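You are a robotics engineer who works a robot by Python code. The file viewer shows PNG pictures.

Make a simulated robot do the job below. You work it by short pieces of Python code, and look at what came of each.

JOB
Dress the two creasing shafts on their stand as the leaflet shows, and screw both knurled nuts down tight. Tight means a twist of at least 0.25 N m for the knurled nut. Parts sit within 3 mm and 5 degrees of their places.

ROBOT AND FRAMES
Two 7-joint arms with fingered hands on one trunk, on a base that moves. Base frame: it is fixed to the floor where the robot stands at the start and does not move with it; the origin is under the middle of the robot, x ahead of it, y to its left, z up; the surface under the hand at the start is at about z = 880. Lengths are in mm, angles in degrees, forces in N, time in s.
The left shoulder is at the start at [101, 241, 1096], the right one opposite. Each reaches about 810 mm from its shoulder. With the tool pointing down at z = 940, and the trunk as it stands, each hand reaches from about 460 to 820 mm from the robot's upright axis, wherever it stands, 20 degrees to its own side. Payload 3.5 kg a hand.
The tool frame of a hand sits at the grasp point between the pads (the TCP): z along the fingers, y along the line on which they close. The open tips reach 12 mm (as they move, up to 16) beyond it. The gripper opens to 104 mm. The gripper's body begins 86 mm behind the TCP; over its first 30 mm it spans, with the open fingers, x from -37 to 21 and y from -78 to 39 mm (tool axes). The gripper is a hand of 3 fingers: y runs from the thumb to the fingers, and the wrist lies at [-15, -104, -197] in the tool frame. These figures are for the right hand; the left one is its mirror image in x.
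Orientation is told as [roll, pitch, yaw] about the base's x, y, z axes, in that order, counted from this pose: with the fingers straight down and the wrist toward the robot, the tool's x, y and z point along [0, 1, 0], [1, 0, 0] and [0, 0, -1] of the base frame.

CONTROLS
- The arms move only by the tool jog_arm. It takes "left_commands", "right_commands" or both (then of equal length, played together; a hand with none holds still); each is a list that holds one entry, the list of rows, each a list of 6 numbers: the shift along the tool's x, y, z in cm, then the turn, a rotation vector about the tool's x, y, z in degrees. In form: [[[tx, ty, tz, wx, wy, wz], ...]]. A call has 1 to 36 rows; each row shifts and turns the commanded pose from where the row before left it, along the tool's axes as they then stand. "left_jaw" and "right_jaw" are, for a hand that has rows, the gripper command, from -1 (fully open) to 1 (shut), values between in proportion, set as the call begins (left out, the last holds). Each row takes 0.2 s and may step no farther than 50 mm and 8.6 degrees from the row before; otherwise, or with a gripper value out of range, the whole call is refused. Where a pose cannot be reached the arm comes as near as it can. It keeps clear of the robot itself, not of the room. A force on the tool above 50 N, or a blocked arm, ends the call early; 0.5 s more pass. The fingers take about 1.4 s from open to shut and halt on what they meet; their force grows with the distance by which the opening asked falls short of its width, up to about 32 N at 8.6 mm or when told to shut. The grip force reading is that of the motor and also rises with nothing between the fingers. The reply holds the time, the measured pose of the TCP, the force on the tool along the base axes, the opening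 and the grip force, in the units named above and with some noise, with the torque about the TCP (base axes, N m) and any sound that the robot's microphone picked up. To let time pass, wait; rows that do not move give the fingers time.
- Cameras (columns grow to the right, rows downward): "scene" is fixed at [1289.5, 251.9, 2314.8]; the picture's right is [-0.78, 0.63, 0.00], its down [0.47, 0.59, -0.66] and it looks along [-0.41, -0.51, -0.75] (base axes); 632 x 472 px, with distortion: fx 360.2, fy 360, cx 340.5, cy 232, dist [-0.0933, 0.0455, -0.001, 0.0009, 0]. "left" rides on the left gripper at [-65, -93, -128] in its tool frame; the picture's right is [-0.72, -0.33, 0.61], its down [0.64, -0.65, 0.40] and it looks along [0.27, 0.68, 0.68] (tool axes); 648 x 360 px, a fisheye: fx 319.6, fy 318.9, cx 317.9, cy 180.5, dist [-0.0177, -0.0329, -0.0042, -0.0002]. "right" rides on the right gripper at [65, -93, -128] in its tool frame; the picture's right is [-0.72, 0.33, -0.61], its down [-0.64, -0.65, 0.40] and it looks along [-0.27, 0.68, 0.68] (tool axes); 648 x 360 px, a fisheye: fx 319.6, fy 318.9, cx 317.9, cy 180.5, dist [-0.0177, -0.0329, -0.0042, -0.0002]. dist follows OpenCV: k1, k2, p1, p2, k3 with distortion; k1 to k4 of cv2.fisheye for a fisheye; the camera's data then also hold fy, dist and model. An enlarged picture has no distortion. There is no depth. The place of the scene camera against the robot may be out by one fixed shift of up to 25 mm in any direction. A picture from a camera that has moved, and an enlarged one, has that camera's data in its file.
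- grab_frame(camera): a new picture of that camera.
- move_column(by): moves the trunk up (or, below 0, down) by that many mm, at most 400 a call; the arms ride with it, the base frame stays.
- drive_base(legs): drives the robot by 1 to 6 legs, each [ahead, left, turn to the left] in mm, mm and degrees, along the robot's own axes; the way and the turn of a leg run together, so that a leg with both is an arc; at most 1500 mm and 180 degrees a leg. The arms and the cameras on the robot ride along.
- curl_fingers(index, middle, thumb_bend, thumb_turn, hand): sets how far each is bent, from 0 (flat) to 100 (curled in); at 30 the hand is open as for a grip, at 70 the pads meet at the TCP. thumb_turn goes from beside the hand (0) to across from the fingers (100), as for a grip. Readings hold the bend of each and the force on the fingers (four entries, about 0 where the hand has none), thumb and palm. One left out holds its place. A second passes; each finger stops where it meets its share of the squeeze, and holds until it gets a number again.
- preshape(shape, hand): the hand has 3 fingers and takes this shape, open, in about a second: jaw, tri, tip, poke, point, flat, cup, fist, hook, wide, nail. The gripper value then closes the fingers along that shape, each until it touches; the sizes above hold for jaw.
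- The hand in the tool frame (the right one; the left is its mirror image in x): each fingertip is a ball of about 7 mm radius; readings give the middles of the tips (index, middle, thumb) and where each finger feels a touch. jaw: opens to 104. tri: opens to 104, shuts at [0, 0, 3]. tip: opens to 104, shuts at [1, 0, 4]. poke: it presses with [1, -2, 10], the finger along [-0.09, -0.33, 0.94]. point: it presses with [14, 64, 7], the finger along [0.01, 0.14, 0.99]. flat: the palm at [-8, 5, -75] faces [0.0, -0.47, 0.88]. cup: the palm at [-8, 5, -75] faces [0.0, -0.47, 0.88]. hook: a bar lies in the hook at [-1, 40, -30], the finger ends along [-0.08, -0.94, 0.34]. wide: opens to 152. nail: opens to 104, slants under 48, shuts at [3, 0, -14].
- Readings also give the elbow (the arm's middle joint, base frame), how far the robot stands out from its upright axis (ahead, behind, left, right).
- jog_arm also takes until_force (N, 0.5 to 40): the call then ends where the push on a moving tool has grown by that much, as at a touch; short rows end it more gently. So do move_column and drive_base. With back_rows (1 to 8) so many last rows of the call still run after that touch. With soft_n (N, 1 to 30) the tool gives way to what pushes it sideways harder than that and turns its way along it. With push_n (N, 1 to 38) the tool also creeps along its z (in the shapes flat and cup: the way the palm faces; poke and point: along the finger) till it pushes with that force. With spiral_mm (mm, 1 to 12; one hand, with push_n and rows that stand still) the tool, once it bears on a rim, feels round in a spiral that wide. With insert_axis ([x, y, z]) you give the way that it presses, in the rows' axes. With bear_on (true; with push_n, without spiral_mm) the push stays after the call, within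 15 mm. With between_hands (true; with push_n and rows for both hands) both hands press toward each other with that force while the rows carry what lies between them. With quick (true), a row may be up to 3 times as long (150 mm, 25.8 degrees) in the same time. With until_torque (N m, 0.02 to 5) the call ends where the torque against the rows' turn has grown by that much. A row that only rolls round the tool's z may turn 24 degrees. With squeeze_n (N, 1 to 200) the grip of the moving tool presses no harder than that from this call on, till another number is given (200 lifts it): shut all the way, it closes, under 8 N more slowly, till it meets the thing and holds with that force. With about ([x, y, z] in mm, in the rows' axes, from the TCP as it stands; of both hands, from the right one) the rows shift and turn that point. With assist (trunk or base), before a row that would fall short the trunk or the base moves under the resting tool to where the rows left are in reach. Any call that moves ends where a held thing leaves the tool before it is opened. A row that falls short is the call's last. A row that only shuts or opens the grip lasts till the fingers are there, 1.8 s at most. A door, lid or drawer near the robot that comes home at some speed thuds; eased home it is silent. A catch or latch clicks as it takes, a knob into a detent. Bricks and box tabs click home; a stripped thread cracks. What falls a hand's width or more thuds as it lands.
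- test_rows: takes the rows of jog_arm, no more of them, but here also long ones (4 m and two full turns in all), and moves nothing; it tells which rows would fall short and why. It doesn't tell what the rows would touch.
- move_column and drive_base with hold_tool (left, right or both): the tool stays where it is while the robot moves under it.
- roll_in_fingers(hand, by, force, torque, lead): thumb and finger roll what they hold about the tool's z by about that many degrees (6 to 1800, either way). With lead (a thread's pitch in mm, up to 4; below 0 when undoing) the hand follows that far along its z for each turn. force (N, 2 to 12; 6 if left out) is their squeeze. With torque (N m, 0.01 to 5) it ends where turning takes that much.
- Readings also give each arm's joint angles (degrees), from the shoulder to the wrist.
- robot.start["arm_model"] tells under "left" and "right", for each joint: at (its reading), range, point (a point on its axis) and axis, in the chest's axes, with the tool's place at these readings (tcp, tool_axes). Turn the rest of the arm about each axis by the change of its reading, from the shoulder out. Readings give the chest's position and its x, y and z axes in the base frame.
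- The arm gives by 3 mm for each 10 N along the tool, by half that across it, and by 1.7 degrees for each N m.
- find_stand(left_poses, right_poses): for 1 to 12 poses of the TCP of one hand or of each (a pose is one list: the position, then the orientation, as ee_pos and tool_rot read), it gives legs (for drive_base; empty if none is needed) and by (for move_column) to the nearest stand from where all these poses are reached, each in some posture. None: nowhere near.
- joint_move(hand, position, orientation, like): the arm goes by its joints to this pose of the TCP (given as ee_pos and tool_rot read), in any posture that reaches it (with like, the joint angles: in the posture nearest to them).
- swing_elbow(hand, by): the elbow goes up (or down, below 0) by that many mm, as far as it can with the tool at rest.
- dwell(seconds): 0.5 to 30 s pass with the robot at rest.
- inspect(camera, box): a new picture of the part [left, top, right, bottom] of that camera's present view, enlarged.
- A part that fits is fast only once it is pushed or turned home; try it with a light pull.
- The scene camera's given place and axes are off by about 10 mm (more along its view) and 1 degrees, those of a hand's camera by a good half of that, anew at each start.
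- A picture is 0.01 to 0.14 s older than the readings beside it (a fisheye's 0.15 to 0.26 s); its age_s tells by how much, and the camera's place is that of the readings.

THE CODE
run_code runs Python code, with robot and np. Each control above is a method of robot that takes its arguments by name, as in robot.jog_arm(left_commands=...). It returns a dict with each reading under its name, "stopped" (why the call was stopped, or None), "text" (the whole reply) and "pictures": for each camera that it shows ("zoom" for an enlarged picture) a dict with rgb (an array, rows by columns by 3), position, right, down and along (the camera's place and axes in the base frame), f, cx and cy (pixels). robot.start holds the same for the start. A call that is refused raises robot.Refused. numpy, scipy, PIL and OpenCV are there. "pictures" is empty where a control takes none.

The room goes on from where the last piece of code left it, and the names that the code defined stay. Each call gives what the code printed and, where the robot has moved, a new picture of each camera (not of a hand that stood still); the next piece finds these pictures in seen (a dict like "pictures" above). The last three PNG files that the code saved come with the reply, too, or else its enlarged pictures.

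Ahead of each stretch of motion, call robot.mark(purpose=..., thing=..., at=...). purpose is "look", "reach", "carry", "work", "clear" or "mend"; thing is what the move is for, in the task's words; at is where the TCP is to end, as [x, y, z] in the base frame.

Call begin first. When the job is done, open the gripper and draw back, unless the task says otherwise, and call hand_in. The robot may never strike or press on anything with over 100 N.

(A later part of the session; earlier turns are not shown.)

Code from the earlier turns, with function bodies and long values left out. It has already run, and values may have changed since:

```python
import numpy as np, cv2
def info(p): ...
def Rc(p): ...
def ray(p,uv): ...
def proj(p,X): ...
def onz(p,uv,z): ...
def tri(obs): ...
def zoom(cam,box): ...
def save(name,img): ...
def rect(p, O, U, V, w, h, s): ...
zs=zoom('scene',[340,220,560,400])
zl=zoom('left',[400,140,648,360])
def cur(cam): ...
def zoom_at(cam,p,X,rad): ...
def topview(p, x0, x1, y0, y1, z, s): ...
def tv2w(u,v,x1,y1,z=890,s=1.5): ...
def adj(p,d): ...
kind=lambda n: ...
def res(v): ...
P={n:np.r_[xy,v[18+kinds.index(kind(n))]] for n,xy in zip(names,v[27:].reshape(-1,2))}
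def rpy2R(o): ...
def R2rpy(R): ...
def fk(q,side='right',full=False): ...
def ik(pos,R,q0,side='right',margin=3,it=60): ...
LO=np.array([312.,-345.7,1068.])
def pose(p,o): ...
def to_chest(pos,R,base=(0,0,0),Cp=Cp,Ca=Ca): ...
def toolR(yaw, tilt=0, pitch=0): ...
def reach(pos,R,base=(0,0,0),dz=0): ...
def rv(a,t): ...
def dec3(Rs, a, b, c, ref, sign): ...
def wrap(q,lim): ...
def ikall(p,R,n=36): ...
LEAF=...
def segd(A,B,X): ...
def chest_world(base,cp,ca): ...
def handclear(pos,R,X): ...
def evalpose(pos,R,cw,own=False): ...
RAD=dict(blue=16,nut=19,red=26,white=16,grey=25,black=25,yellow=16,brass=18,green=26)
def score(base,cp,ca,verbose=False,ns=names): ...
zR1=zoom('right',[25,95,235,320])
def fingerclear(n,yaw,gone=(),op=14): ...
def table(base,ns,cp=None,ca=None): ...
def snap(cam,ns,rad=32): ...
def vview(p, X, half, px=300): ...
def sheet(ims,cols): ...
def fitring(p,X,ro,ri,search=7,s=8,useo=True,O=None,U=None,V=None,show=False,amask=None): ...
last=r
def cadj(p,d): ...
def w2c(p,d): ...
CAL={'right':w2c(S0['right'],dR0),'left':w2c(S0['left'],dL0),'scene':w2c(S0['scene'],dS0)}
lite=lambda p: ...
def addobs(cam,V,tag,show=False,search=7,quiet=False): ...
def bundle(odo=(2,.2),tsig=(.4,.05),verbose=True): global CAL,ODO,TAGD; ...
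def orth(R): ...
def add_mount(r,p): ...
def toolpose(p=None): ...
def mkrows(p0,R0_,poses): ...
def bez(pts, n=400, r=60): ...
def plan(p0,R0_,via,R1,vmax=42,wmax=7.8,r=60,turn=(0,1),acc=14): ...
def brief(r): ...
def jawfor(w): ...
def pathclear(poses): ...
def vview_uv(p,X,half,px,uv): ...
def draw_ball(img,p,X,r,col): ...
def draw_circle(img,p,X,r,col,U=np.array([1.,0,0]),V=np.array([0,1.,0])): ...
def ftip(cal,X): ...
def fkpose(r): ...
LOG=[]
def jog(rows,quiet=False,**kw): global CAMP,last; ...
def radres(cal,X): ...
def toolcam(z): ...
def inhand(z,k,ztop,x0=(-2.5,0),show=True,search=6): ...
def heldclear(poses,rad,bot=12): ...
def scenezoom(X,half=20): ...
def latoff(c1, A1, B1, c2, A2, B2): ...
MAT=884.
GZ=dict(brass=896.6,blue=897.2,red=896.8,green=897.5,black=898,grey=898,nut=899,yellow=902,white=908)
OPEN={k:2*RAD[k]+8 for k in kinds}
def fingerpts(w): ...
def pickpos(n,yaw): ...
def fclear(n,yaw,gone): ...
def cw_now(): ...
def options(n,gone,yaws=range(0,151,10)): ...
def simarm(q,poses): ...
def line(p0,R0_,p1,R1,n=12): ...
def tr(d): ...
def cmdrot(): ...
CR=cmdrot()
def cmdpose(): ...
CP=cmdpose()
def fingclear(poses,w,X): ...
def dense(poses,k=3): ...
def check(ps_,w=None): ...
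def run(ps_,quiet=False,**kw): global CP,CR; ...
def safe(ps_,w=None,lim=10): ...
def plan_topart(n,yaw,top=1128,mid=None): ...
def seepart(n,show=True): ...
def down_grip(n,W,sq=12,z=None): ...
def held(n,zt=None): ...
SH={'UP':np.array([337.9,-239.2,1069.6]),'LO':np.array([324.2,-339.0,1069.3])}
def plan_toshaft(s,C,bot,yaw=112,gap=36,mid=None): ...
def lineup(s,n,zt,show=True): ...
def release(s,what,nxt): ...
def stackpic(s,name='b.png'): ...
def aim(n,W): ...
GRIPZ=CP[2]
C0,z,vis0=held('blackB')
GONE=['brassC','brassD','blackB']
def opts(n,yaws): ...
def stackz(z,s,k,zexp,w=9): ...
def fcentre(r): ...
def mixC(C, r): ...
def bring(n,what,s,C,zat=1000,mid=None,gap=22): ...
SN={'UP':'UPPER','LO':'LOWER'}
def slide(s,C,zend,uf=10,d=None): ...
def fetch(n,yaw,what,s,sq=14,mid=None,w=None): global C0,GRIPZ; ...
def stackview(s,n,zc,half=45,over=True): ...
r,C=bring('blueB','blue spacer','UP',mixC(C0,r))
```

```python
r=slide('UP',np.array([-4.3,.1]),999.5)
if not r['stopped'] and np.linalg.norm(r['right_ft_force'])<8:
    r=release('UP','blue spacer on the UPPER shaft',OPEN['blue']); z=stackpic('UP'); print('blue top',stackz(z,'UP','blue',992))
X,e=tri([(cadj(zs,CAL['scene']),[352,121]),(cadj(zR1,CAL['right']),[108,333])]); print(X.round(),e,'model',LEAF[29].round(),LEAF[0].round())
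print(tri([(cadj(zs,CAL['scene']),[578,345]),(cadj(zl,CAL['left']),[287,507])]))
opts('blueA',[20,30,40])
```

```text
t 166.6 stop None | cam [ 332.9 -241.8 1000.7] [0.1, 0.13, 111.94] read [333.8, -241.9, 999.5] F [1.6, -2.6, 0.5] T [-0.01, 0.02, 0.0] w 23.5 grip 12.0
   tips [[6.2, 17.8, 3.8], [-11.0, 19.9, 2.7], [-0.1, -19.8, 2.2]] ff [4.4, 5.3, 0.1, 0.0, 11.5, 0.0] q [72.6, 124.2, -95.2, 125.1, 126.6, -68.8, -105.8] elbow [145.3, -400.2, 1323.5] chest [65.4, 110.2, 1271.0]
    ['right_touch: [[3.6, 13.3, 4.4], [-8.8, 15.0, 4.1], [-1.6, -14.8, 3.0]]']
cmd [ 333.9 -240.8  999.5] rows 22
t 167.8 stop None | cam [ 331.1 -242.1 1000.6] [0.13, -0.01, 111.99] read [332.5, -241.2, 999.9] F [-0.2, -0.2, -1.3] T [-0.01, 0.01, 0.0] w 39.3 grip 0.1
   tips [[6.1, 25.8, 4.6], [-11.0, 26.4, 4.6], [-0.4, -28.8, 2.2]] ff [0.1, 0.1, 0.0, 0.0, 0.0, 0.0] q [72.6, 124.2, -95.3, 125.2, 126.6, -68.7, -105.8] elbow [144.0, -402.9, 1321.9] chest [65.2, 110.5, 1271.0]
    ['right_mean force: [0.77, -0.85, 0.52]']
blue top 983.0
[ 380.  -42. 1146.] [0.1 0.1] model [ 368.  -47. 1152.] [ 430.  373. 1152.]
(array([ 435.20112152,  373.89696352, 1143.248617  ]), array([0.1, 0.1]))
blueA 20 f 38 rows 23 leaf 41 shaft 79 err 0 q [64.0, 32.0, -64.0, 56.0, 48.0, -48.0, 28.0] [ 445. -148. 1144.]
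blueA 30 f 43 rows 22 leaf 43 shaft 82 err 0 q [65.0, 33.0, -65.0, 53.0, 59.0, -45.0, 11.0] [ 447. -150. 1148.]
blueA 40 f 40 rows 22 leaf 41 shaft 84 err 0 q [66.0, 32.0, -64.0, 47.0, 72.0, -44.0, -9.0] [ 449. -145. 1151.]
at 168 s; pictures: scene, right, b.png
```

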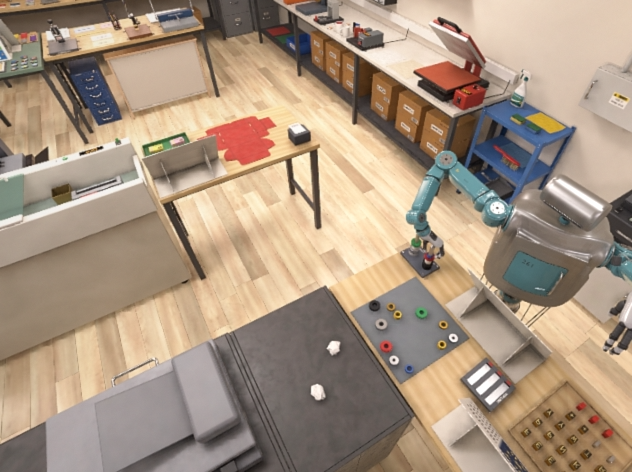

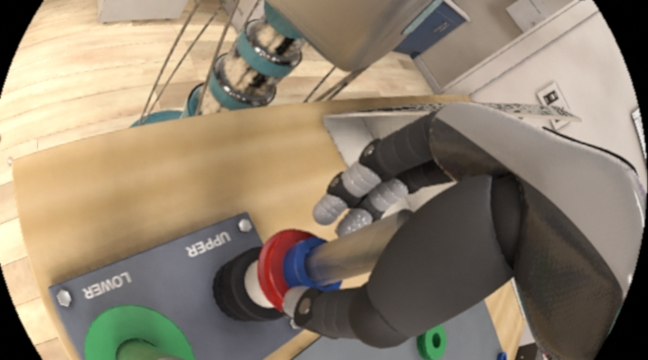

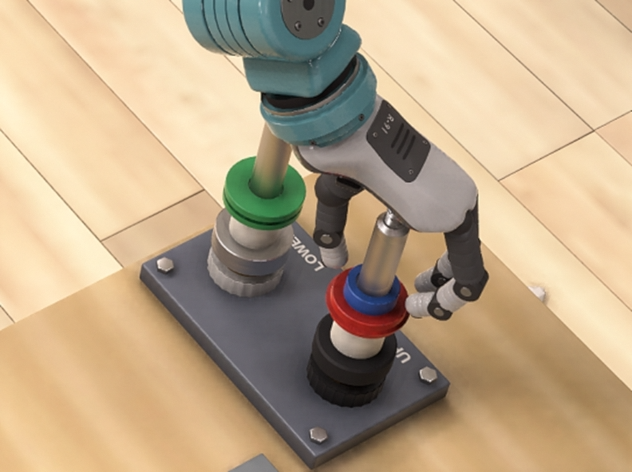

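```python
LEAF+=[8,4,-3]
n='blueA'; ps_=plan_topart(n,32); safe(ps_,OPEN['blue'],lim=25)
robot.mark(purpose='reach',thing='blue spacer for the LOWER shaft',at=pickpos(n,32).round().tolist())
r=run(ps_); W,rad,rms,v0=seepart(n)
z=scenezoom([420,-100,1150],40); save('a.png',sheet([z['rgb'],v0],2))
o=simarm(r['right_joint angles'],line(CP,CR,pickpos(n,32),CR,3)); print(o[-1][1].round(),o[-1][2])
```

```text
{'n': 20, 'arm_leaf': 60, 'arm_shaft': 82, 'ikerr': 0, 'jm': 17, 'hand_leaf': 84, 'fing_shaft': 7} [ 451. -162. 1163.] every row is in reach
t 172.2 stop None | cam [760.   61.8 936. ] [0.04, -0.08, 32.23] read [760.7, 63.5, 935.6] F [-0.3, 0.0, 0.7] T [0.03, 0.02, -0.02] w 39.3 grip 0.1
   tips [[6.5, 26.7, 4.2], [-11.0, 26.4, 4.6], [0.3, -28.9, 3.0]] ff [0.0, 0.0, 0.0, 0.1, 0.1, 0.0] q [67.7, 36.2, -64.3, 58.8, 60.9, -49.7, 10.3] elbow [450.9, -164.9, 1160.8] chest [66.8, 111.1, 1268.6]
blueA in tool [-4.3 -4.5 38. ] rad [10.17 15.59] 0.04 world [760.3  56. ] vs map [-1.8 -2.5]
[ 448. -153. 1147.] (np.float64(49.280851175313956), np.float64(90.8727202911472))
at 172 s; pictures: scene, right, a.png
```

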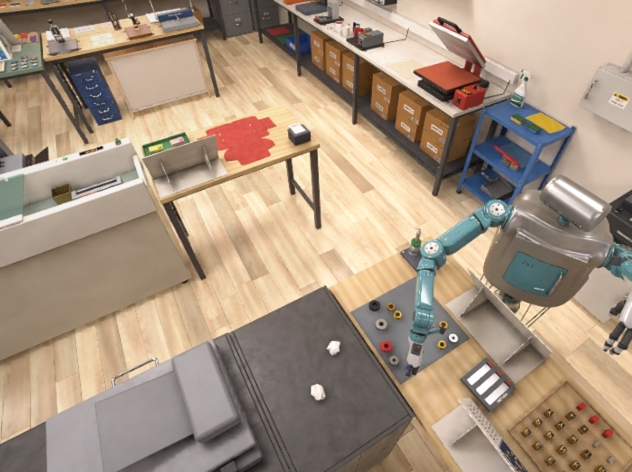

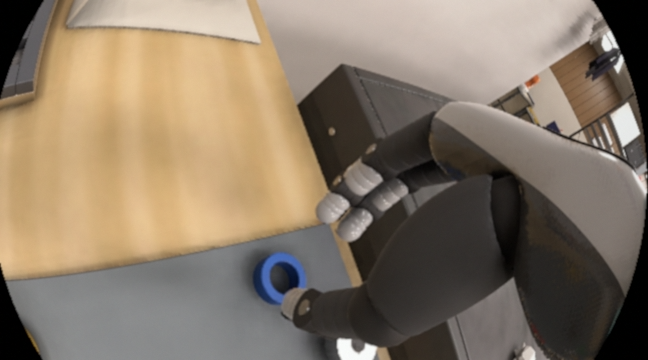

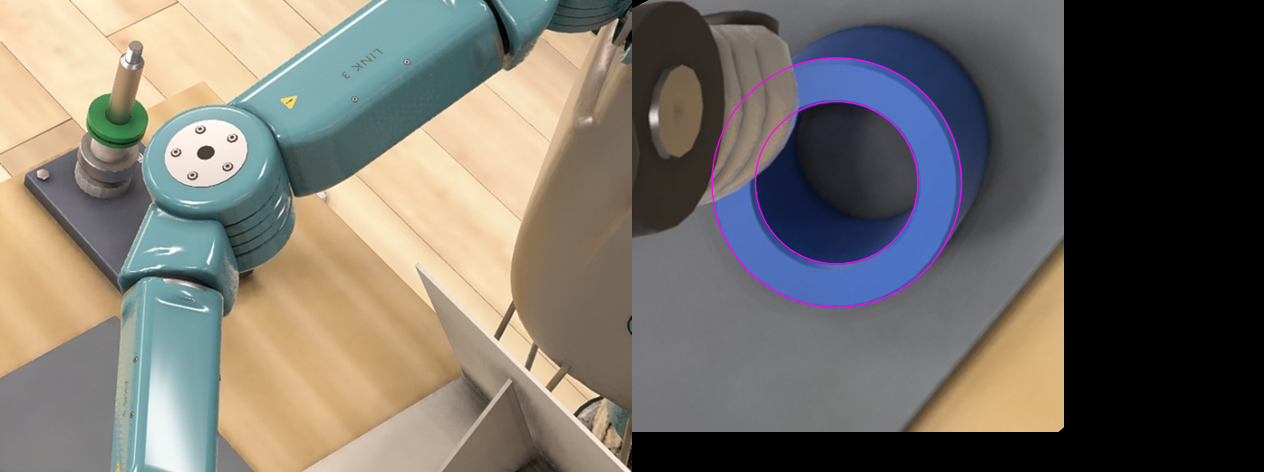

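```python
def down_grip(n,W,sq=12,z=None):
    global ZERR
    k=kind(n); g=np.r_[W[:2]-(CR@[-2.8,-.3,0])[:2],GZ[k] if z is None else z]; D=CP[2]-g[2]
    st=[5]*int((D-6)//5); rest=D-sum(st); st+=[rest*.45,rest*.35,rest*.2]; zz=CP[2]-np.cumsum(st)
    ps_=[(np.r_[CP[:2]+(g[:2]-CP[:2])*min(1,(i+1)/4),z_],CR) for i,z_ in enumerate(zz)]
    r=run(ps_,until_force=4)
    if r['stopped'] and CP[2]>g[2]+3: raise RuntimeError('touched early')
    ZERR=(r['right_ee_pos'][2]+toolpose(CAMP)[0][2]-1.2)/2-CP[2]; dz=-ZERR if (ZERR>1.2 and not r['stopped']) else 0
    print('z error',round(ZERR,1))
    r=run([(CP+[0,0,dz],CR)]*2,right_jaw=1,squeeze_n=sq)
    if dz: ZERR=-dz
    else: ZERR=0
    return r
def grip(n,W,sq=12):
    global GRIPZ,C0
    k=kind(n); r=down_grip(n,aim(n,W),sq=sq); GRIPZ=CP[2]+ZERR; GONE.append(n)
    C0,z,v1=held(n); print('by fingers',fcentre(r).round(2)); save('c.png',sheet([cv2.resize(v1,(400,400)),cv2.resize(z['rgb'],(400,400))],2))
    assert abs(r['right_width']-(2*RAD[k]-8))<6 and r['right_finger_force']>5, 'grip odd'
    return r
def fetch(n,yaw,what,s,sq=12,mid=None,w=None):
    k=kind(n); w=OPEN[k] if w is None else w; ps_=plan_topart(n,yaw,mid=mid); safe(ps_,w,lim=25)
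    robot.mark(purpose='reach',thing=f'{what} for the {SN[s]} shaft',at=pickpos(n,yaw).round().tolist())
    r=run(ps_,**({} if abs(w-last['right_width'])<3.5 else dict(right_jaw=jawfor(w)))); assert not r['stopped']
    W,rad,rms,v0=seepart(n); save('c.png',v0); assert np.linalg.norm((W-P[n])[:2]-[1.5,.5])<6.5 and rms<.25
    return grip(n,W,sq)
r=grip('blueA',W)
r,C=bring('blueA','blue spacer','LO',mixC(C0,r)); print(fcentre(r))
```

```text
t 174.3 stop None | cam [758.   60.5 900. ] [-0.1, -0.13, 32.28] read [759.3, 61.1, 897.8] F [-0.1, -0.8, 0.0] T [0.03, 0.03, -0.03] w 39.3 grip 0.0
   tips [[6.5, 26.7, 4.2], [-11.0, 26.4, 4.6], [0.3, -28.9, 3.0]] ff [0.1, 0.0, 0.0, 0.0, 0.1, 0.1] q [65.0, 34.0, -65.4, 53.6, 61.5, -44.3, 7.9] elbow [448.0, -156.9, 1152.9] chest [66.0, 110.9, 1271.5]
z error 0.9
t 175.7 stop None | cam [757.7  60.4 899.9] [-0.11, -0.1, 32.27] read [758.9, 61.1, 897.7] F [-0.1, -0.7, 0.6] T [-0.01, 0.02, -0.02] w 26.1 grip 8.3
   tips [[5.1, 18.7, 4.7], [-10.9, 20.0, 5.4], [-0.4, -20.7, 2.6]] ff [2.3, 2.5, 0.1, 0.0, 5.0, 0.1] q [65.0, 34.0, -65.4, 53.7, 61.4, -44.3, 8.0] elbow [448.0, -156.9, 1152.9] chest [65.9, 111.0, 1271.5]
    ['right_mean force: [0.01, -0.08, 0.46]', 'right_touch: [[2.6, 14.3, 4.2], [-10.4, 15.0, 3.5], [-1.2, -15.2, 3.4]]']
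held [-5.95 -1.51  1.4 ] [10.58 16.23] 0.08
by fingers [-4.48 -0.05]
{'n': 21, 'arm_leaf': 55, 'arm_shaft': 78, 'ikerr': 0, 'jm': 12, 'hand_leaf': 124, 'fing_shaft': 16} [ 100. -386. 1355.] every row is in reach
t 180.3 stop None | cam [ 312.9 -342.4 1103.9] [0.22, 0.08, 111.91] read [314.5, -340.5, 1103.2] F [0.3, 0.0, 0.3] T [0.02, -0.01, -0.02] w 23.8 grip 8.5
   tips [[5.5, 17.1, 3.3], [-10.9, 20.0, 5.4], [-1.3, -19.5, 3.2]] ff [3.8, 4.8, 0.0, 0.1, 7.1, 0.1] q [72.3, 135.1, -80.1, 109.7, 135.8, -95.8, -117.0] elbow [95.7, -387.8, 1344.4] chest [66.1, 111.7, 1270.3]
    ['right_touch: [[1.8, 13.2, 4.2], [-9.5, 14.6, 4.1], [-1.4, -15.3, 2.9]]']
held [-7.06 -0.58  1.4 ] [10.58 16.16] 0.06
cmd [ 317.9 -339.4 1102.5] mix before [-5.63 -1.91  0.  ] now [-6.21 -1.66  0.  ]
[-5.92860991  0.2916543 ]
at 180 s; pictures: scene, right, c.png, a.png
```

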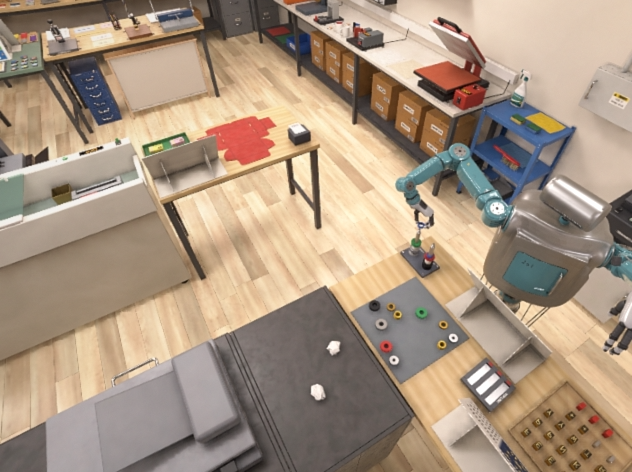

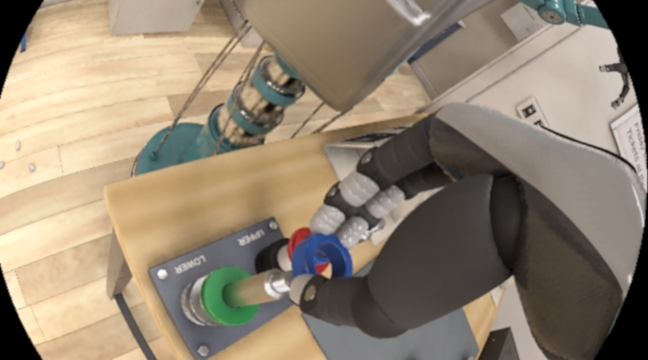

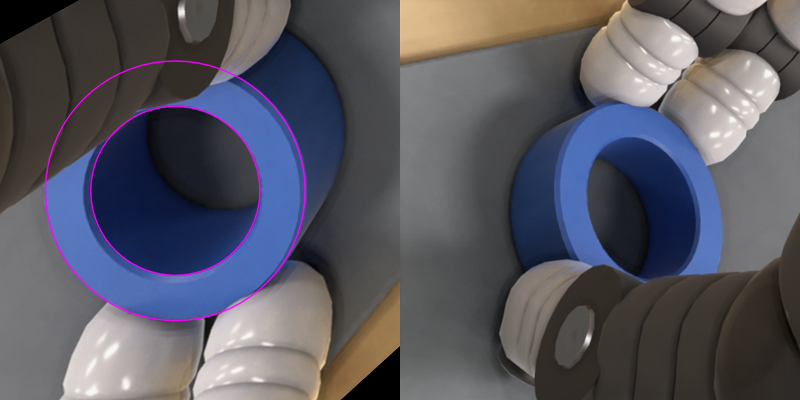

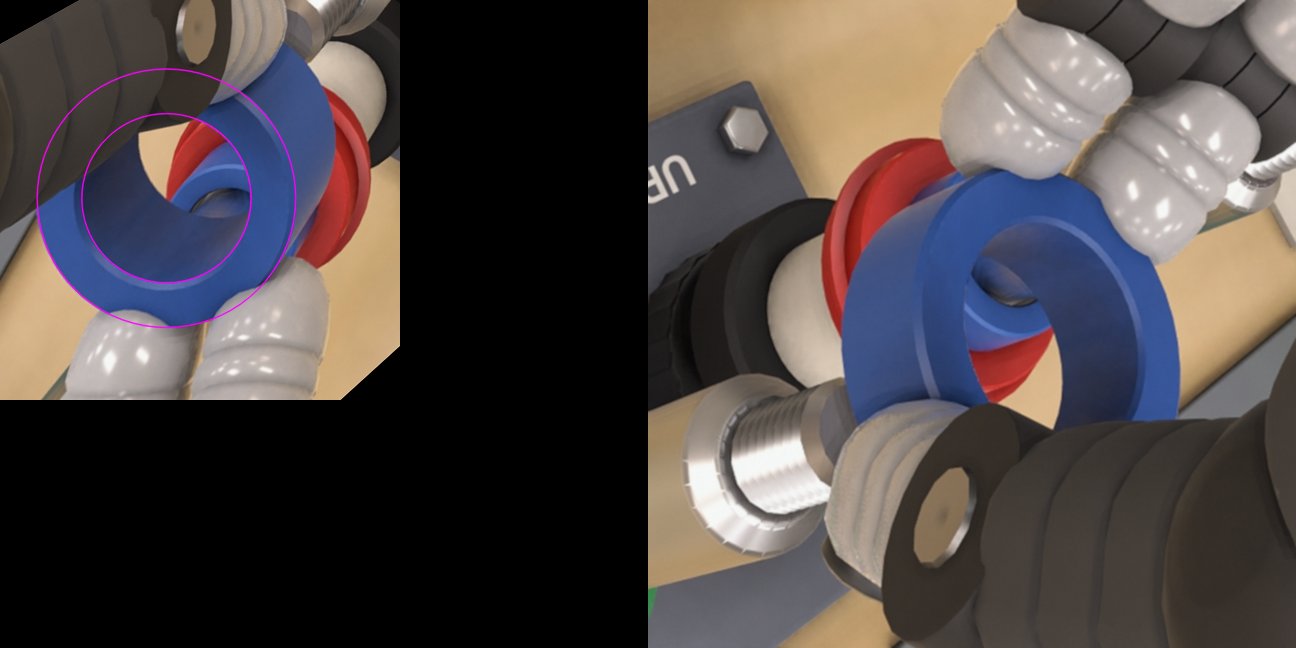

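```python
print(cmdpose(),CP)
zs_=scenezoom(LO+[0,0,20],12); qs=cadj(zs_,CAL['scene']); Xr=CP+CR@np.r_[C[:2],1.4]+(LO-SH['LO'])
Cs,rad,rms,v1=fitring(qs,Xr,16,10.5,search=6,show=True); Ts,rad2,rms2,v2=fitring(qs,LO,5,5,search=1.5,useo=False,show=True)
print('scene: shaft minus ring',(Ts-Cs)[:2].round(2),rad,rms)
z=zoom_at('right',toolcam(CAMP),CR.T@(SH['LO']-CP)+[0,0,18],18); q=toolcam(z); X=CR.T@(SH['LO']-CP)+[0,0,22]
T,rad,rms,v3=fitring(q,X,10,10,search=6,s=12,useo=False,show=True); print('cone by hand',X.round(1),T.round(1),rad,rms,(CR@np.r_[(T-C)[:2],0]).round(1))
save('a.png',sheet([zs_['rgb'],v1,v3],3))
for t_,p_,R_,r_ in LOG[-60:]:
    if p_[0]<345 and p_[2]>1095: print(t_,p_.round(1),r_['right_ee_pos'],r_['chest position'])
```

```text
[ 316.67202267 -339.79362576 1102.63333333] [ 317.86196689 -339.43824219 1102.5       ]
scene: shaft minus ring [ 1.28 -1.02] [10.57485516 16.02308654] 0.15019582239922347
cone by hand [-5.6 -1.9 57.4] [-10.2  -1.1  57.4] [10.07707835] 0.18610095743470634 [3.5 2.  0. ]
19.5 [ 333.  -241.6 1118.5] [334.7, -241.5, 1116.2] [66.8, 111.8, 1269.7]
36.9 [ 317.3 -340.6 1119. ] [317.8, -339.9, 1118.8] [66.8, 111.0, 1268.7]
55.5 [ 334.3 -240.4 1119.9] [333.5, -239.3, 1118.7] [66.3, 111.6, 1271.1]
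75.3 [ 318.7 -339.  1104.6] [319.5, -337.9, 1102.4] [65.9, 111.0, 1272.8]
92.4 [ 331.5 -240.4 1113.6] [333.5, -239.7, 1112.9] [66.2, 110.3, 1274.5]
111.3 [ 318.5 -342.5 1112. ] [319.1, -340.9, 1112.0] [67.6, 110.8, 1271.2]
129.4 [ 330.6 -241.7 1103.3] [331.8, -241.3, 1103.0] [67.7, 110.8, 1271.4]
145.7 [ 320.7 -338.2 1103.3] [321.7, -338.6, 1101.6] [66.7, 110.9, 1271.6]
161.7 [ 333.1 -242.2 1103.3] [333.1, -241.9, 1100.8] [65.4, 110.5, 1271.0]
180.3 [ 312.9 -342.4 1103.9] [314.5, -340.5, 1103.2] [66.1, 111.7, 1270.3]
at 180 s; pictures: scene, a.png
```

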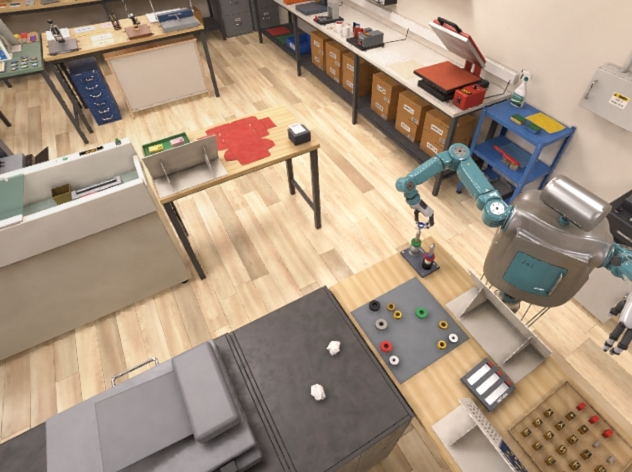

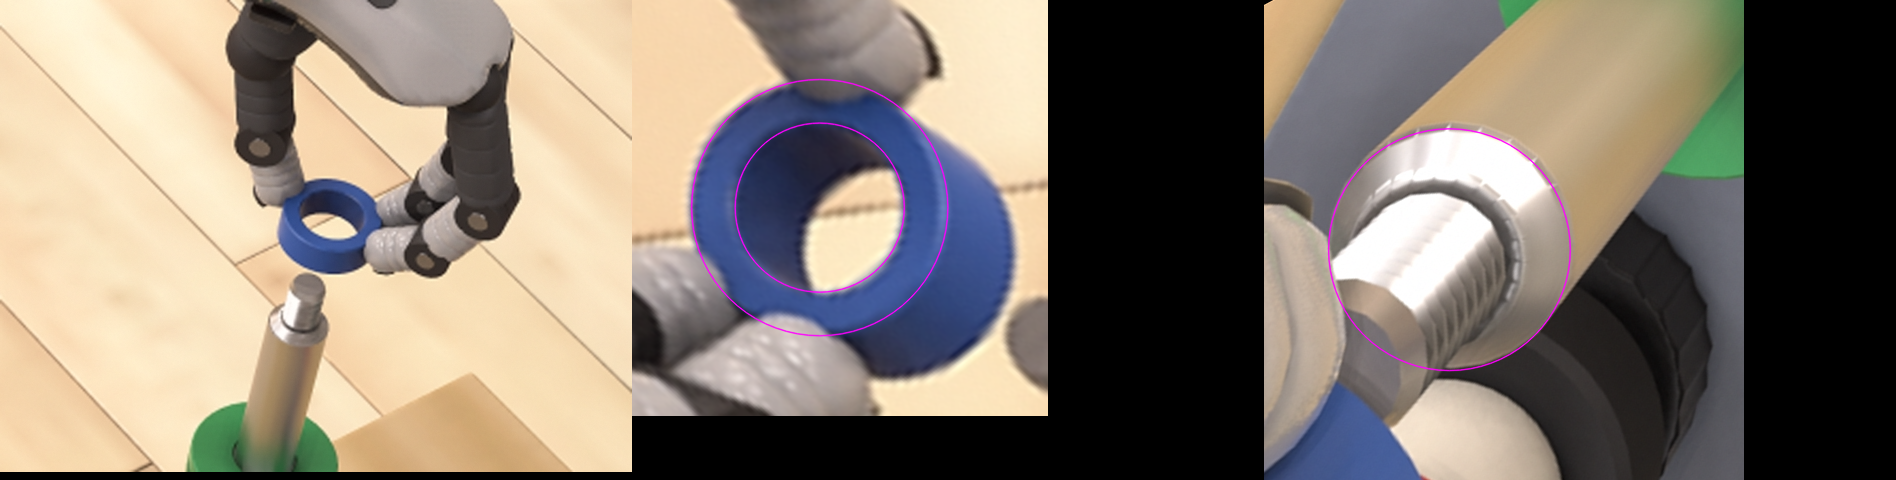

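```python
CP=cmdpose()
r=slide('LO',np.array([-5.9,-1.0]),999.5)
if not r['stopped'] and np.linalg.norm(r['right_ft_force'])<8:
    r=release('LO','blue spacer on the LOWER shaft',OPEN['green']); z=stackpic('LO'); print('blue tops',stackz(z,'UP','blue',992,4),stackz(z,'LO','blue',992,4))
    print(cmdpose(),CP,R2rpy(cmdrot()).round(2),R2rpy(CR).round(2))
    opts('greenA',[100,110,120]); opts('redA',[10,18,26])
```

```text
t 185.3 stop None | cam [ 316.3 -341.  1002.4] [0.12, 0.19, 111.96] read [317.6, -342.0, 1001.0] F [1.8, -2.4, 1.2] T [0.01, 0.01, 0.0] w 23.8 grip 12.4
   tips [[6.6, 16.1, 4.4], [-11.0, 18.4, 3.9], [-0.2, -19.9, 3.3]] ff [2.9, 4.3, 0.0, 0.0, 8.5, 0.1] q [75.4, 128.8, -98.6, 108.3, 128.5, -81.7, -123.2] elbow [120.0, -398.5, 1317.9] chest [66.1, 111.6, 1270.3]
    ['right_touch: [[2.8, 12.6, 3.4], [-10.0, 13.4, 4.1], [-1.3, -15.5, 3.2]]']
cmd [ 318.  -340.4  999.5] rows 22
t 186.8 stop None | cam [ 315.5 -341.3 1001. ] [0.13, 0.16, 111.97] read [315.7, -341.6, 999.9] F [0.4, -0.3, 0.0] T [0.02, 0.01, 0.02] w 57.9 grip 0.1
   tips [[6.3, 36.5, 4.3], [-10.9, 36.5, 4.5], [0.2, -37.1, 3.2]] ff [0.0, 0.0, 0.1, 0.1, 0.0, 0.1] q [75.4, 128.8, -98.9, 108.2, 128.4, -81.6, -123.4] elbow [120.0, -398.5, 1317.9] chest [65.9, 111.7, 1270.3]
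    ['right_mean force: [0.49, -0.46, -0.17]']
blue tops 992.600000000001 991.6000000000008
[ 318.44574162 -340.05113777  999.33333333] [ 317.95500866 -340.38299505  999.5       ] [  0.     0.   112.06] [  0.   0. 112.]
greenA 100 f 33 rows 18 leaf 97 shaft 76 err 0 q [53.0, 74.0, -71.0, 93.0, 116.0, -54.0, -78.0] [ 360. -333. 1201.]
greenA 110 f 34 rows 18 leaf 93 shaft 72 err 0 q [54.0, 70.0, -70.0, 88.0, 117.0, -63.0, -86.0] [ 370. -322. 1193.]
greenA 120 f 33 rows 18 leaf 90 shaft 72 err 0 q [55.0, 67.0, -69.0, 84.0, 116.0, -71.0, -94.0] [ 380. -309. 1185.]
redA 10 f 25 rows 24 leaf 95 shaft 46 err 0 q [56.0, 46.0, -54.0, 62.0, 47.0, -49.0, 29.0] [ 422. -220. 1140.]
redA 18 f 19 rows 23 leaf 98 shaft 51 err 0 q [58.0, 47.0, -57.0, 60.0, 57.0, -46.0, 16.0] [ 424. -224. 1146.]
redA 26 f 13 rows 23 leaf 98 shaft 56 err 0 q [59.0, 47.0, -59.0, 57.0, 68.0, -43.0, 1.0] [ 426. -223. 1151.]
at 187 s; pictures: scene, right, b.png
```

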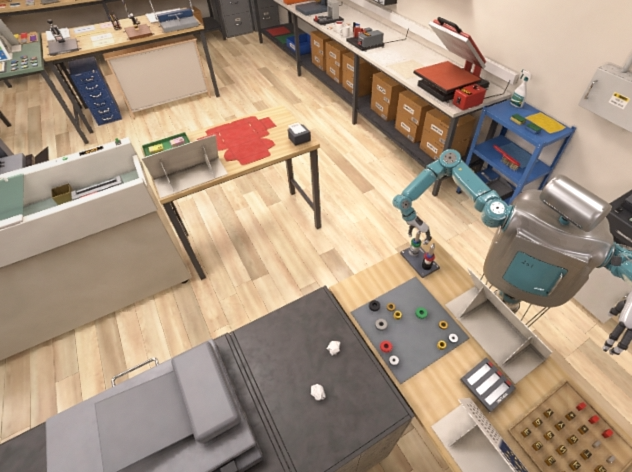

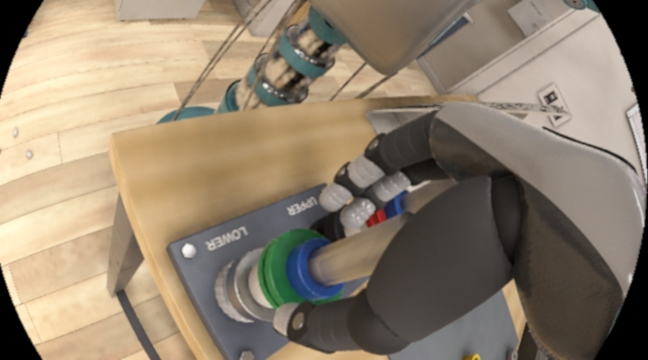

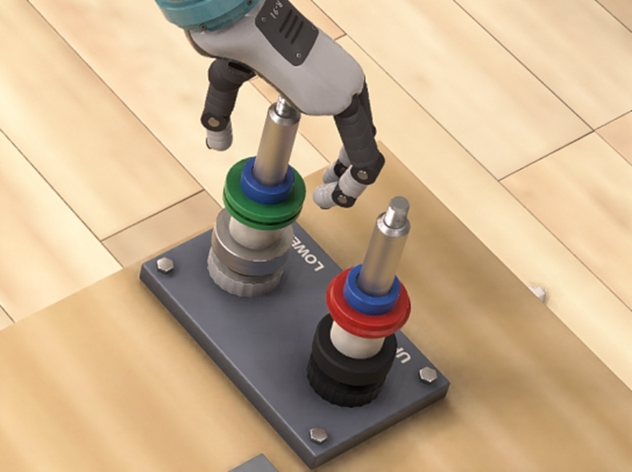

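```python
SH['UP'][:2]+=[.5,-.7]; SH['LO'][:2]+=[.6,0]; CP=(CP+cmdpose())/2
TOP={'UP':990.,'LO':989.6}
def slide(s,C,zend=None,uf=10,d=None):
    tgt=(SH[s]-CR@np.r_[C[:2],0])[:2]; d=tgt-CP[:2] if d is None else np.array(d)
    bot=GRIPZ-MAT; zc=SH[s][2]-18+bot; zend=TOP[s]+bot if zend is None else zend
    zz=[]; z=CP[2]
    while z>zend+1e-6:
        z=max(zend,z-(2 if z<zend+6.5 else 3 if zc-7<z<zc+5 else 5)); zz.append(z)
    ps_=[(np.r_[CP[:2]+d*min(1,(i+1)/3),z_],CR) for i,z_ in enumerate(zz)]
    r=run(ps_,until_force=uf); print('cmd',CP.round(1),'seat',round(zend,1),'rows',len(zz)); r['ok']=CP[2]<zend+3 and np.linalg.norm(r['right_ft_force'])<14; return r
r=fetch('greenA',110,'green creasing disc','UP',sq=12)
r,C=bring('greenA','green creasing disc','UP',mixC(C0,r),zat=1003); print(fcentre(r),cmdpose())
```

```text
{'n': 16, 'arm_leaf': 166, 'arm_shaft': 84, 'ikerr': 0, 'jm': 13, 'hand_leaf': 102, 'fing_shaft': 15} [ 366. -330. 1208.] every row is in reach
t 190.4 stop None | cam [537.6 -85.  935.5] [0.05, 0.05, 110.25] read [537.1, -83.1, 935.7] F [-0.2, -0.1, 0.3] T [0.0, -0.02, 0.01] w 58.2 grip 0.0
   tips [[6.3, 36.5, 4.3], [-10.9, 36.5, 4.5], [0.2, -37.1, 3.2]] ff [0.1, 0.0, 0.1, 0.1, 0.0, 0.0] q [55.9, 73.0, -67.4, 93.0, 116.1, -66.3, -82.0] elbow [366.0, -330.3, 1204.5] chest [66.0, 111.7, 1270.3]
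greenA in tool [-3.  -4.2 38. ] rad [10.51 25.19] 0.05 world [542.7 -87.3] vs map [ 2.5 -2.6]
t 192.7 stop None | cam [537.9 -87.7 899.4] [-0.15, 0.15, 110.28] read [539.5, -86.6, 896.3] F [0.5, -0.3, -0.3] T [0.01, 0.03, 0.0] w 58.2 grip 0.0
   tips [[6.3, 36.5, 4.3], [-10.9, 36.5, 4.5], [0.2, -37.1, 3.2]] ff [0.1, 0.0, 0.0, 0.1, 0.0, 0.0] q [53.3, 70.1, -70.2, 87.9, 116.5, -62.8, -87.2] elbow [370.9, -322.6, 1195.1] chest [65.5, 110.1, 1272.5]
z error -0.2
t 194.1 stop None | cam [537.9 -87.9 899.3] [-0.14, 0.17, 110.26] read [539.6, -86.7, 896.1] F [0.3, -0.2, 1.3] T [-0.02, -0.02, -0.03] w 41.9 grip 11.9
   tips [[6.1, 26.6, 3.7], [-11.1, 27.7, 4.1], [0.5, -30.4, 3.2]] ff [6.7, 4.0, 0.1, 0.0, 10.5, 0.0] q [53.3, 70.1, -70.2, 87.9, 116.5, -62.8, -87.2] elbow [370.9, -322.6, 1195.1] chest [65.5, 110.1, 1272.5]
    ['right_mean force: [0.09, 0.1, 0.19]', 'right_touch: [[4.5, 21.9, 4.1], [-9.7, 23.6, 3.6], [-1.1, -25.2, 2.9]]']
held [-4.76  0.09 -0.5 ] [10.73 25.82] 0.05
by fingers [-4.31 -1.15]
{'n': 13, 'arm_leaf': 165, 'arm_shaft': 77, 'ikerr': 0, 'jm': 16, 'hand_leaf': 77, 'fing_shaft': 22} [ 119. -394. 1350.] every row is in reach
t 197.2 stop None | cam [ 332.2 -241.9 1104.1] [0.04, -0.21, 111.95] read [333.6, -240.9, 1102.7] F [0.4, 0.0, -0.5] T [-0.02, 0.01, -0.04] w 41.8 grip 12.1
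   tips [[5.6, 25.6, 3.6], [-10.6, 27.3, 4.4], [0.5, -30.4, 3.2]] ff [6.9, 4.5, 0.1, 0.0, 11.2, 0.0] q [71.6, 130.7, -74.5, 126.6, 137.9, -83.5, -99.1] elbow [118.7, -394.3, 1346.3] chest [66.1, 110.6, 1271.5]
    ['right_touch: [[4.1, 22.0, 3.7], [-10.3, 22.7, 3.5], [0.0, -24.7, 2.7]]']
held [-5.57 -0.03 -0.5 ] [10.84 25.94] 0.06
cmd [ 334.4 -240.2 1102.9] mix before [-3.8  -1.13  0.  ] now [-4.25 -1.7   0.  ]
[-5.4462713  -1.62623243] [ 334.18603715 -239.81109233 1102.4       ]
at 197 s; pictures: scene, right, c.png, a.png
```

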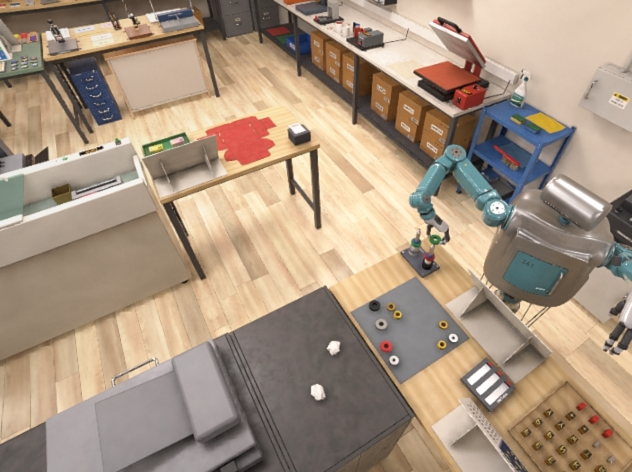

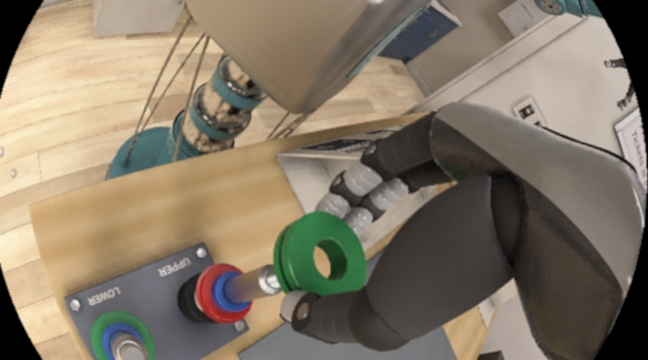

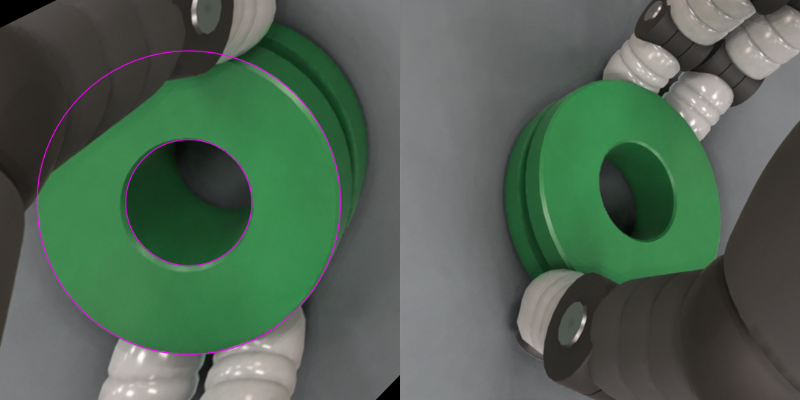

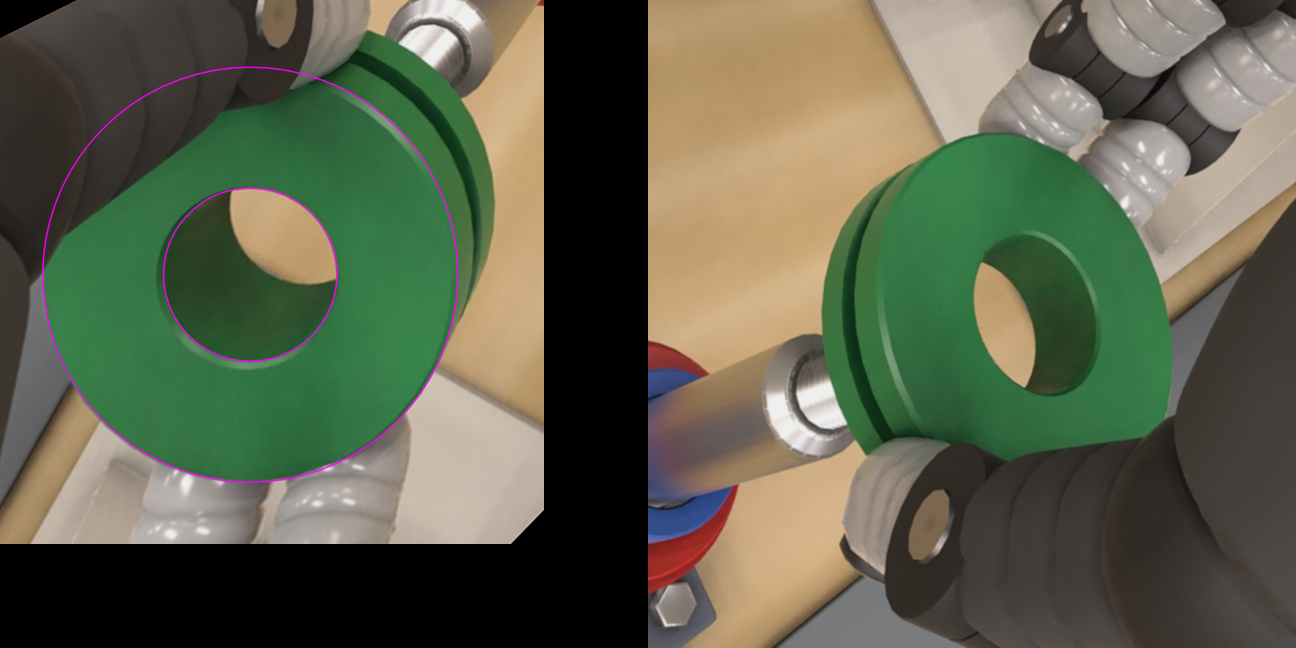

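```python
r=slide('UP',np.array([-4.3,-1.3]))
if r['ok']:
    r=release('UP','green creasing disc on the UPPER shaft',OPEN['red']); z=stackpic('UP'); print('green top',stackz(z,'UP','green',1006,4)); TOP['UP']+=14
```

```text
t 202.1 stop None | cam [ 331.4 -241.1 1004.2] [-0.04, -0.12, 111.99] read [333.9, -239.4, 1003.2] F [3.7, -0.9, 3.8] T [-0.03, -0.02, 0.0] w 41.8 grip 12.1
   tips [[6.3, 24.7, 3.9], [-10.6, 27.3, 4.4], [0.0, -30.8, 2.7]] ff [6.5, 4.1, 0.0, 0.1, 11.7, 0.0] q [70.2, 124.4, -93.5, 125.3, 128.0, -67.9, -106.7] elbow [147.3, -401.1, 1328.1] chest [66.4, 110.8, 1271.5]
    ['right_touch: [[5.1, 20.5, 4.5], [-10.3, 22.2, 4.9], [-1.6, -25.9, 2.7]]']
cmd [ 333.8 -240.2 1003.5] seat 1003.5 rows 23
t 204.1 stop None | cam [ 331.6 -241.3 1004.5] [0.07, -0.17, 111.99] read [334.0, -239.5, 1003.5] F [-0.8, 0.0, -1.3] T [0.0, 0.03, -0.02] w 55.6 grip 0.1
   tips [[5.6, 36.5, 4.8], [-10.8, 35.8, 4.6], [0.7, -37.0, 3.3]] ff [0.1, 0.0, 0.0, 0.1, 0.0, 0.0] q [70.2, 124.3, -93.4, 125.2, 128.1, -68.0, -106.6] elbow [146.5, -398.8, 1325.8] chest [66.1, 110.5, 1271.5]
    ['right_mean force: [0.23, 0.12, 0.54]']
green top 1002.8000000000002
at 204 s; pictures: scene, right, b.png
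```

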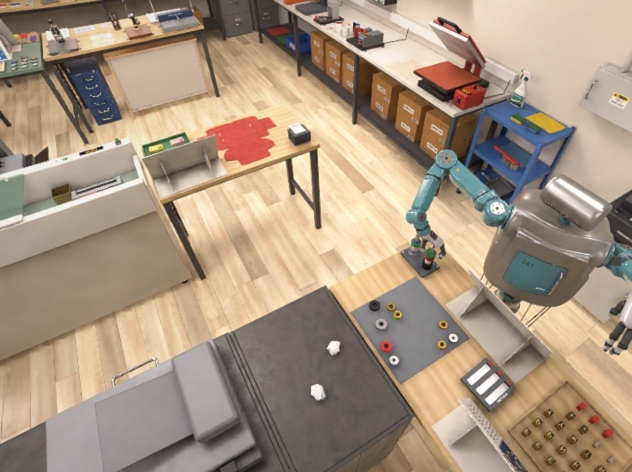

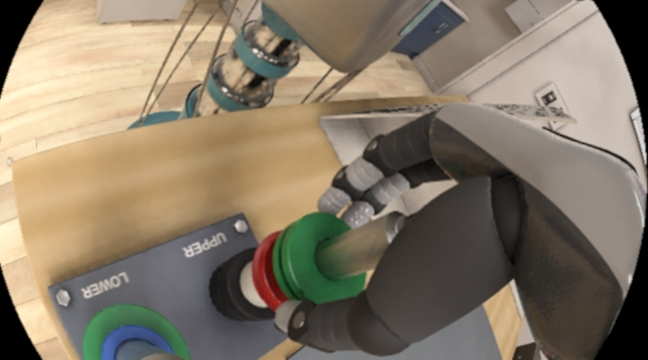

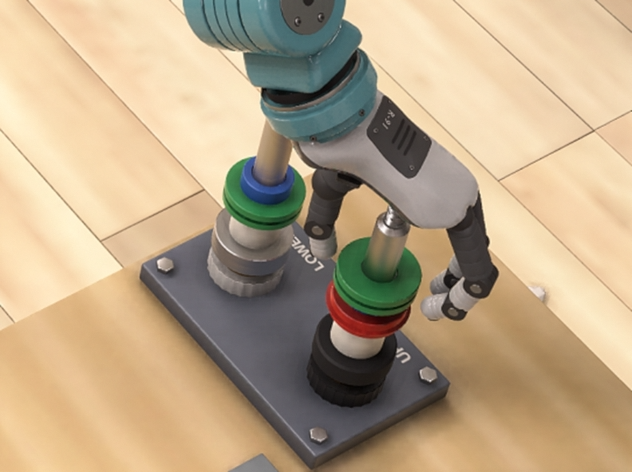

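```python
r=fetch('redA',18,'red creasing disc','LO',sq=12)
r,C=bring('redA','red creasing disc','LO',mixC(C0,r),zat=1003); print(fcentre(r),cmdpose())
```

```text
{'n': 21, 'arm_leaf': 108, 'arm_shaft': 62, 'ikerr': 0, 'jm': 17, 'hand_leaf': 111, 'fing_shaft': 16} [ 426. -236. 1164.] every row is in reach
t 208.6 stop None | cam [766.6 -65.2 935.8] [-0.0, -0.08, 18.19] read [768.1, -65.2, 934.5] F [0.4, -0.4, 1.6] T [0.0, -0.02, 0.0] w 55.9 grip 0.0
   tips [[5.6, 36.5, 4.8], [-10.8, 35.8, 4.6], [0.7, -37.0, 3.3]] ff [0.0, 0.0, 0.0, 0.0, 0.0, 0.0] q [60.7, 50.2, -58.2, 65.9, 58.0, -49.7, 18.6] elbow [424.6, -235.3, 1165.5] chest [66.1, 110.6, 1271.3]
redA in tool [-4.8 -1.  38. ] rad [10.75 22.79] 0.08 world [770.  -70.2] vs map [ 0.9 -1.1]
t 210.7 stop None | cam [769.2 -66.  899.3] [-0.01, -0.09, 18.16] read [769.2, -65.6, 896.4] F [-0.4, 0.5, -0.7] T [-0.01, 0.0, -0.01] w 55.9 grip 0.1
   tips [[5.6, 36.5, 4.8], [-10.8, 35.8, 4.6], [0.7, -37.0, 3.3]] ff [0.1, 0.1, 0.0, 0.0, 0.0, 0.0] q [58.1, 47.1, -58.4, 60.0, 57.7, -44.8, 16.2] elbow [425.3, -224.1, 1148.5] chest [66.2, 110.6, 1271.3]
z error -0.1
t 212.2 stop None | cam [769.1 -65.9 899.1] [0.0, -0.08, 18.17] read [769.1, -65.5, 896.2] F [0.8, 0.0, -0.4] T [-0.01, -0.01, 0.02] w 43.7 grip 11.5
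   tips [[6.0, 27.2, 4.8], [-11.6, 28.9, 2.4], [0.7, -30.0, 3.0]] ff [6.9, 4.3, 0.0, 0.0, 10.6, 0.1] q [58.1, 47.1, -58.4, 60.1, 57.7, -44.8, 16.2] elbow [425.3, -224.1, 1148.5] chest [66.2, 110.5, 1271.3]
    ['right_mean force: [-0.04, 0.0, -0.07]', 'right_touch: [[4.9, 23.7, 4.2], [-9.9, 24.8, 2.8], [-2.1, -25.5, 2.1]]']
held [-5.63  0.9  -0.7 ] [10.99 23.23] 0.12
by fingers [-5.56 -0.57]
{'n': 20, 'arm_leaf': 103, 'arm_shaft': 55, 'ikerr': 0, 'jm': 12, 'hand_leaf': 164, 'fing_shaft': 22} [ 106. -384. 1369.] every row is in reach
t 216.7 stop None | cam [ 319.3 -340.4 1104.1] [0.05, 0.04, 112.17] read [320.7, -340.1, 1102.0] F [0.2, 0.4, -0.3] T [-0.01, 0.0, -0.03] w 42.9 grip 11.7
   tips [[5.9, 27.2, 4.3], [-11.6, 29.0, 4.4], [-1.0, -30.3, 3.1]] ff [6.4, 4.6, 0.0, 0.0, 10.4, 0.0] q [68.8, 134.4, -79.5, 109.4, 137.1, -93.7, -118.4] elbow [106.7, -386.5, 1359.4] chest [66.1, 111.1, 1272.3]
    ['right_touch: [[5.1, 22.2, 3.6], [-9.1, 23.5, 4.3], [-2.5, -25.5, 3.3]]']
held [-6.09 -0.14 -0.7 ] [10.53 23.2 ] 0.11
cmd [ 320.1 -340.  1102.4] mix before [-4.33 -0.74  0.  ] now [-5.05 -1.46  0.  ]
[-5.79791149 -0.56025062] [ 319.93065646 -339.35883442 1102.26666667]
at 217 s; pictures: scene, right, c.png, a.png
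```

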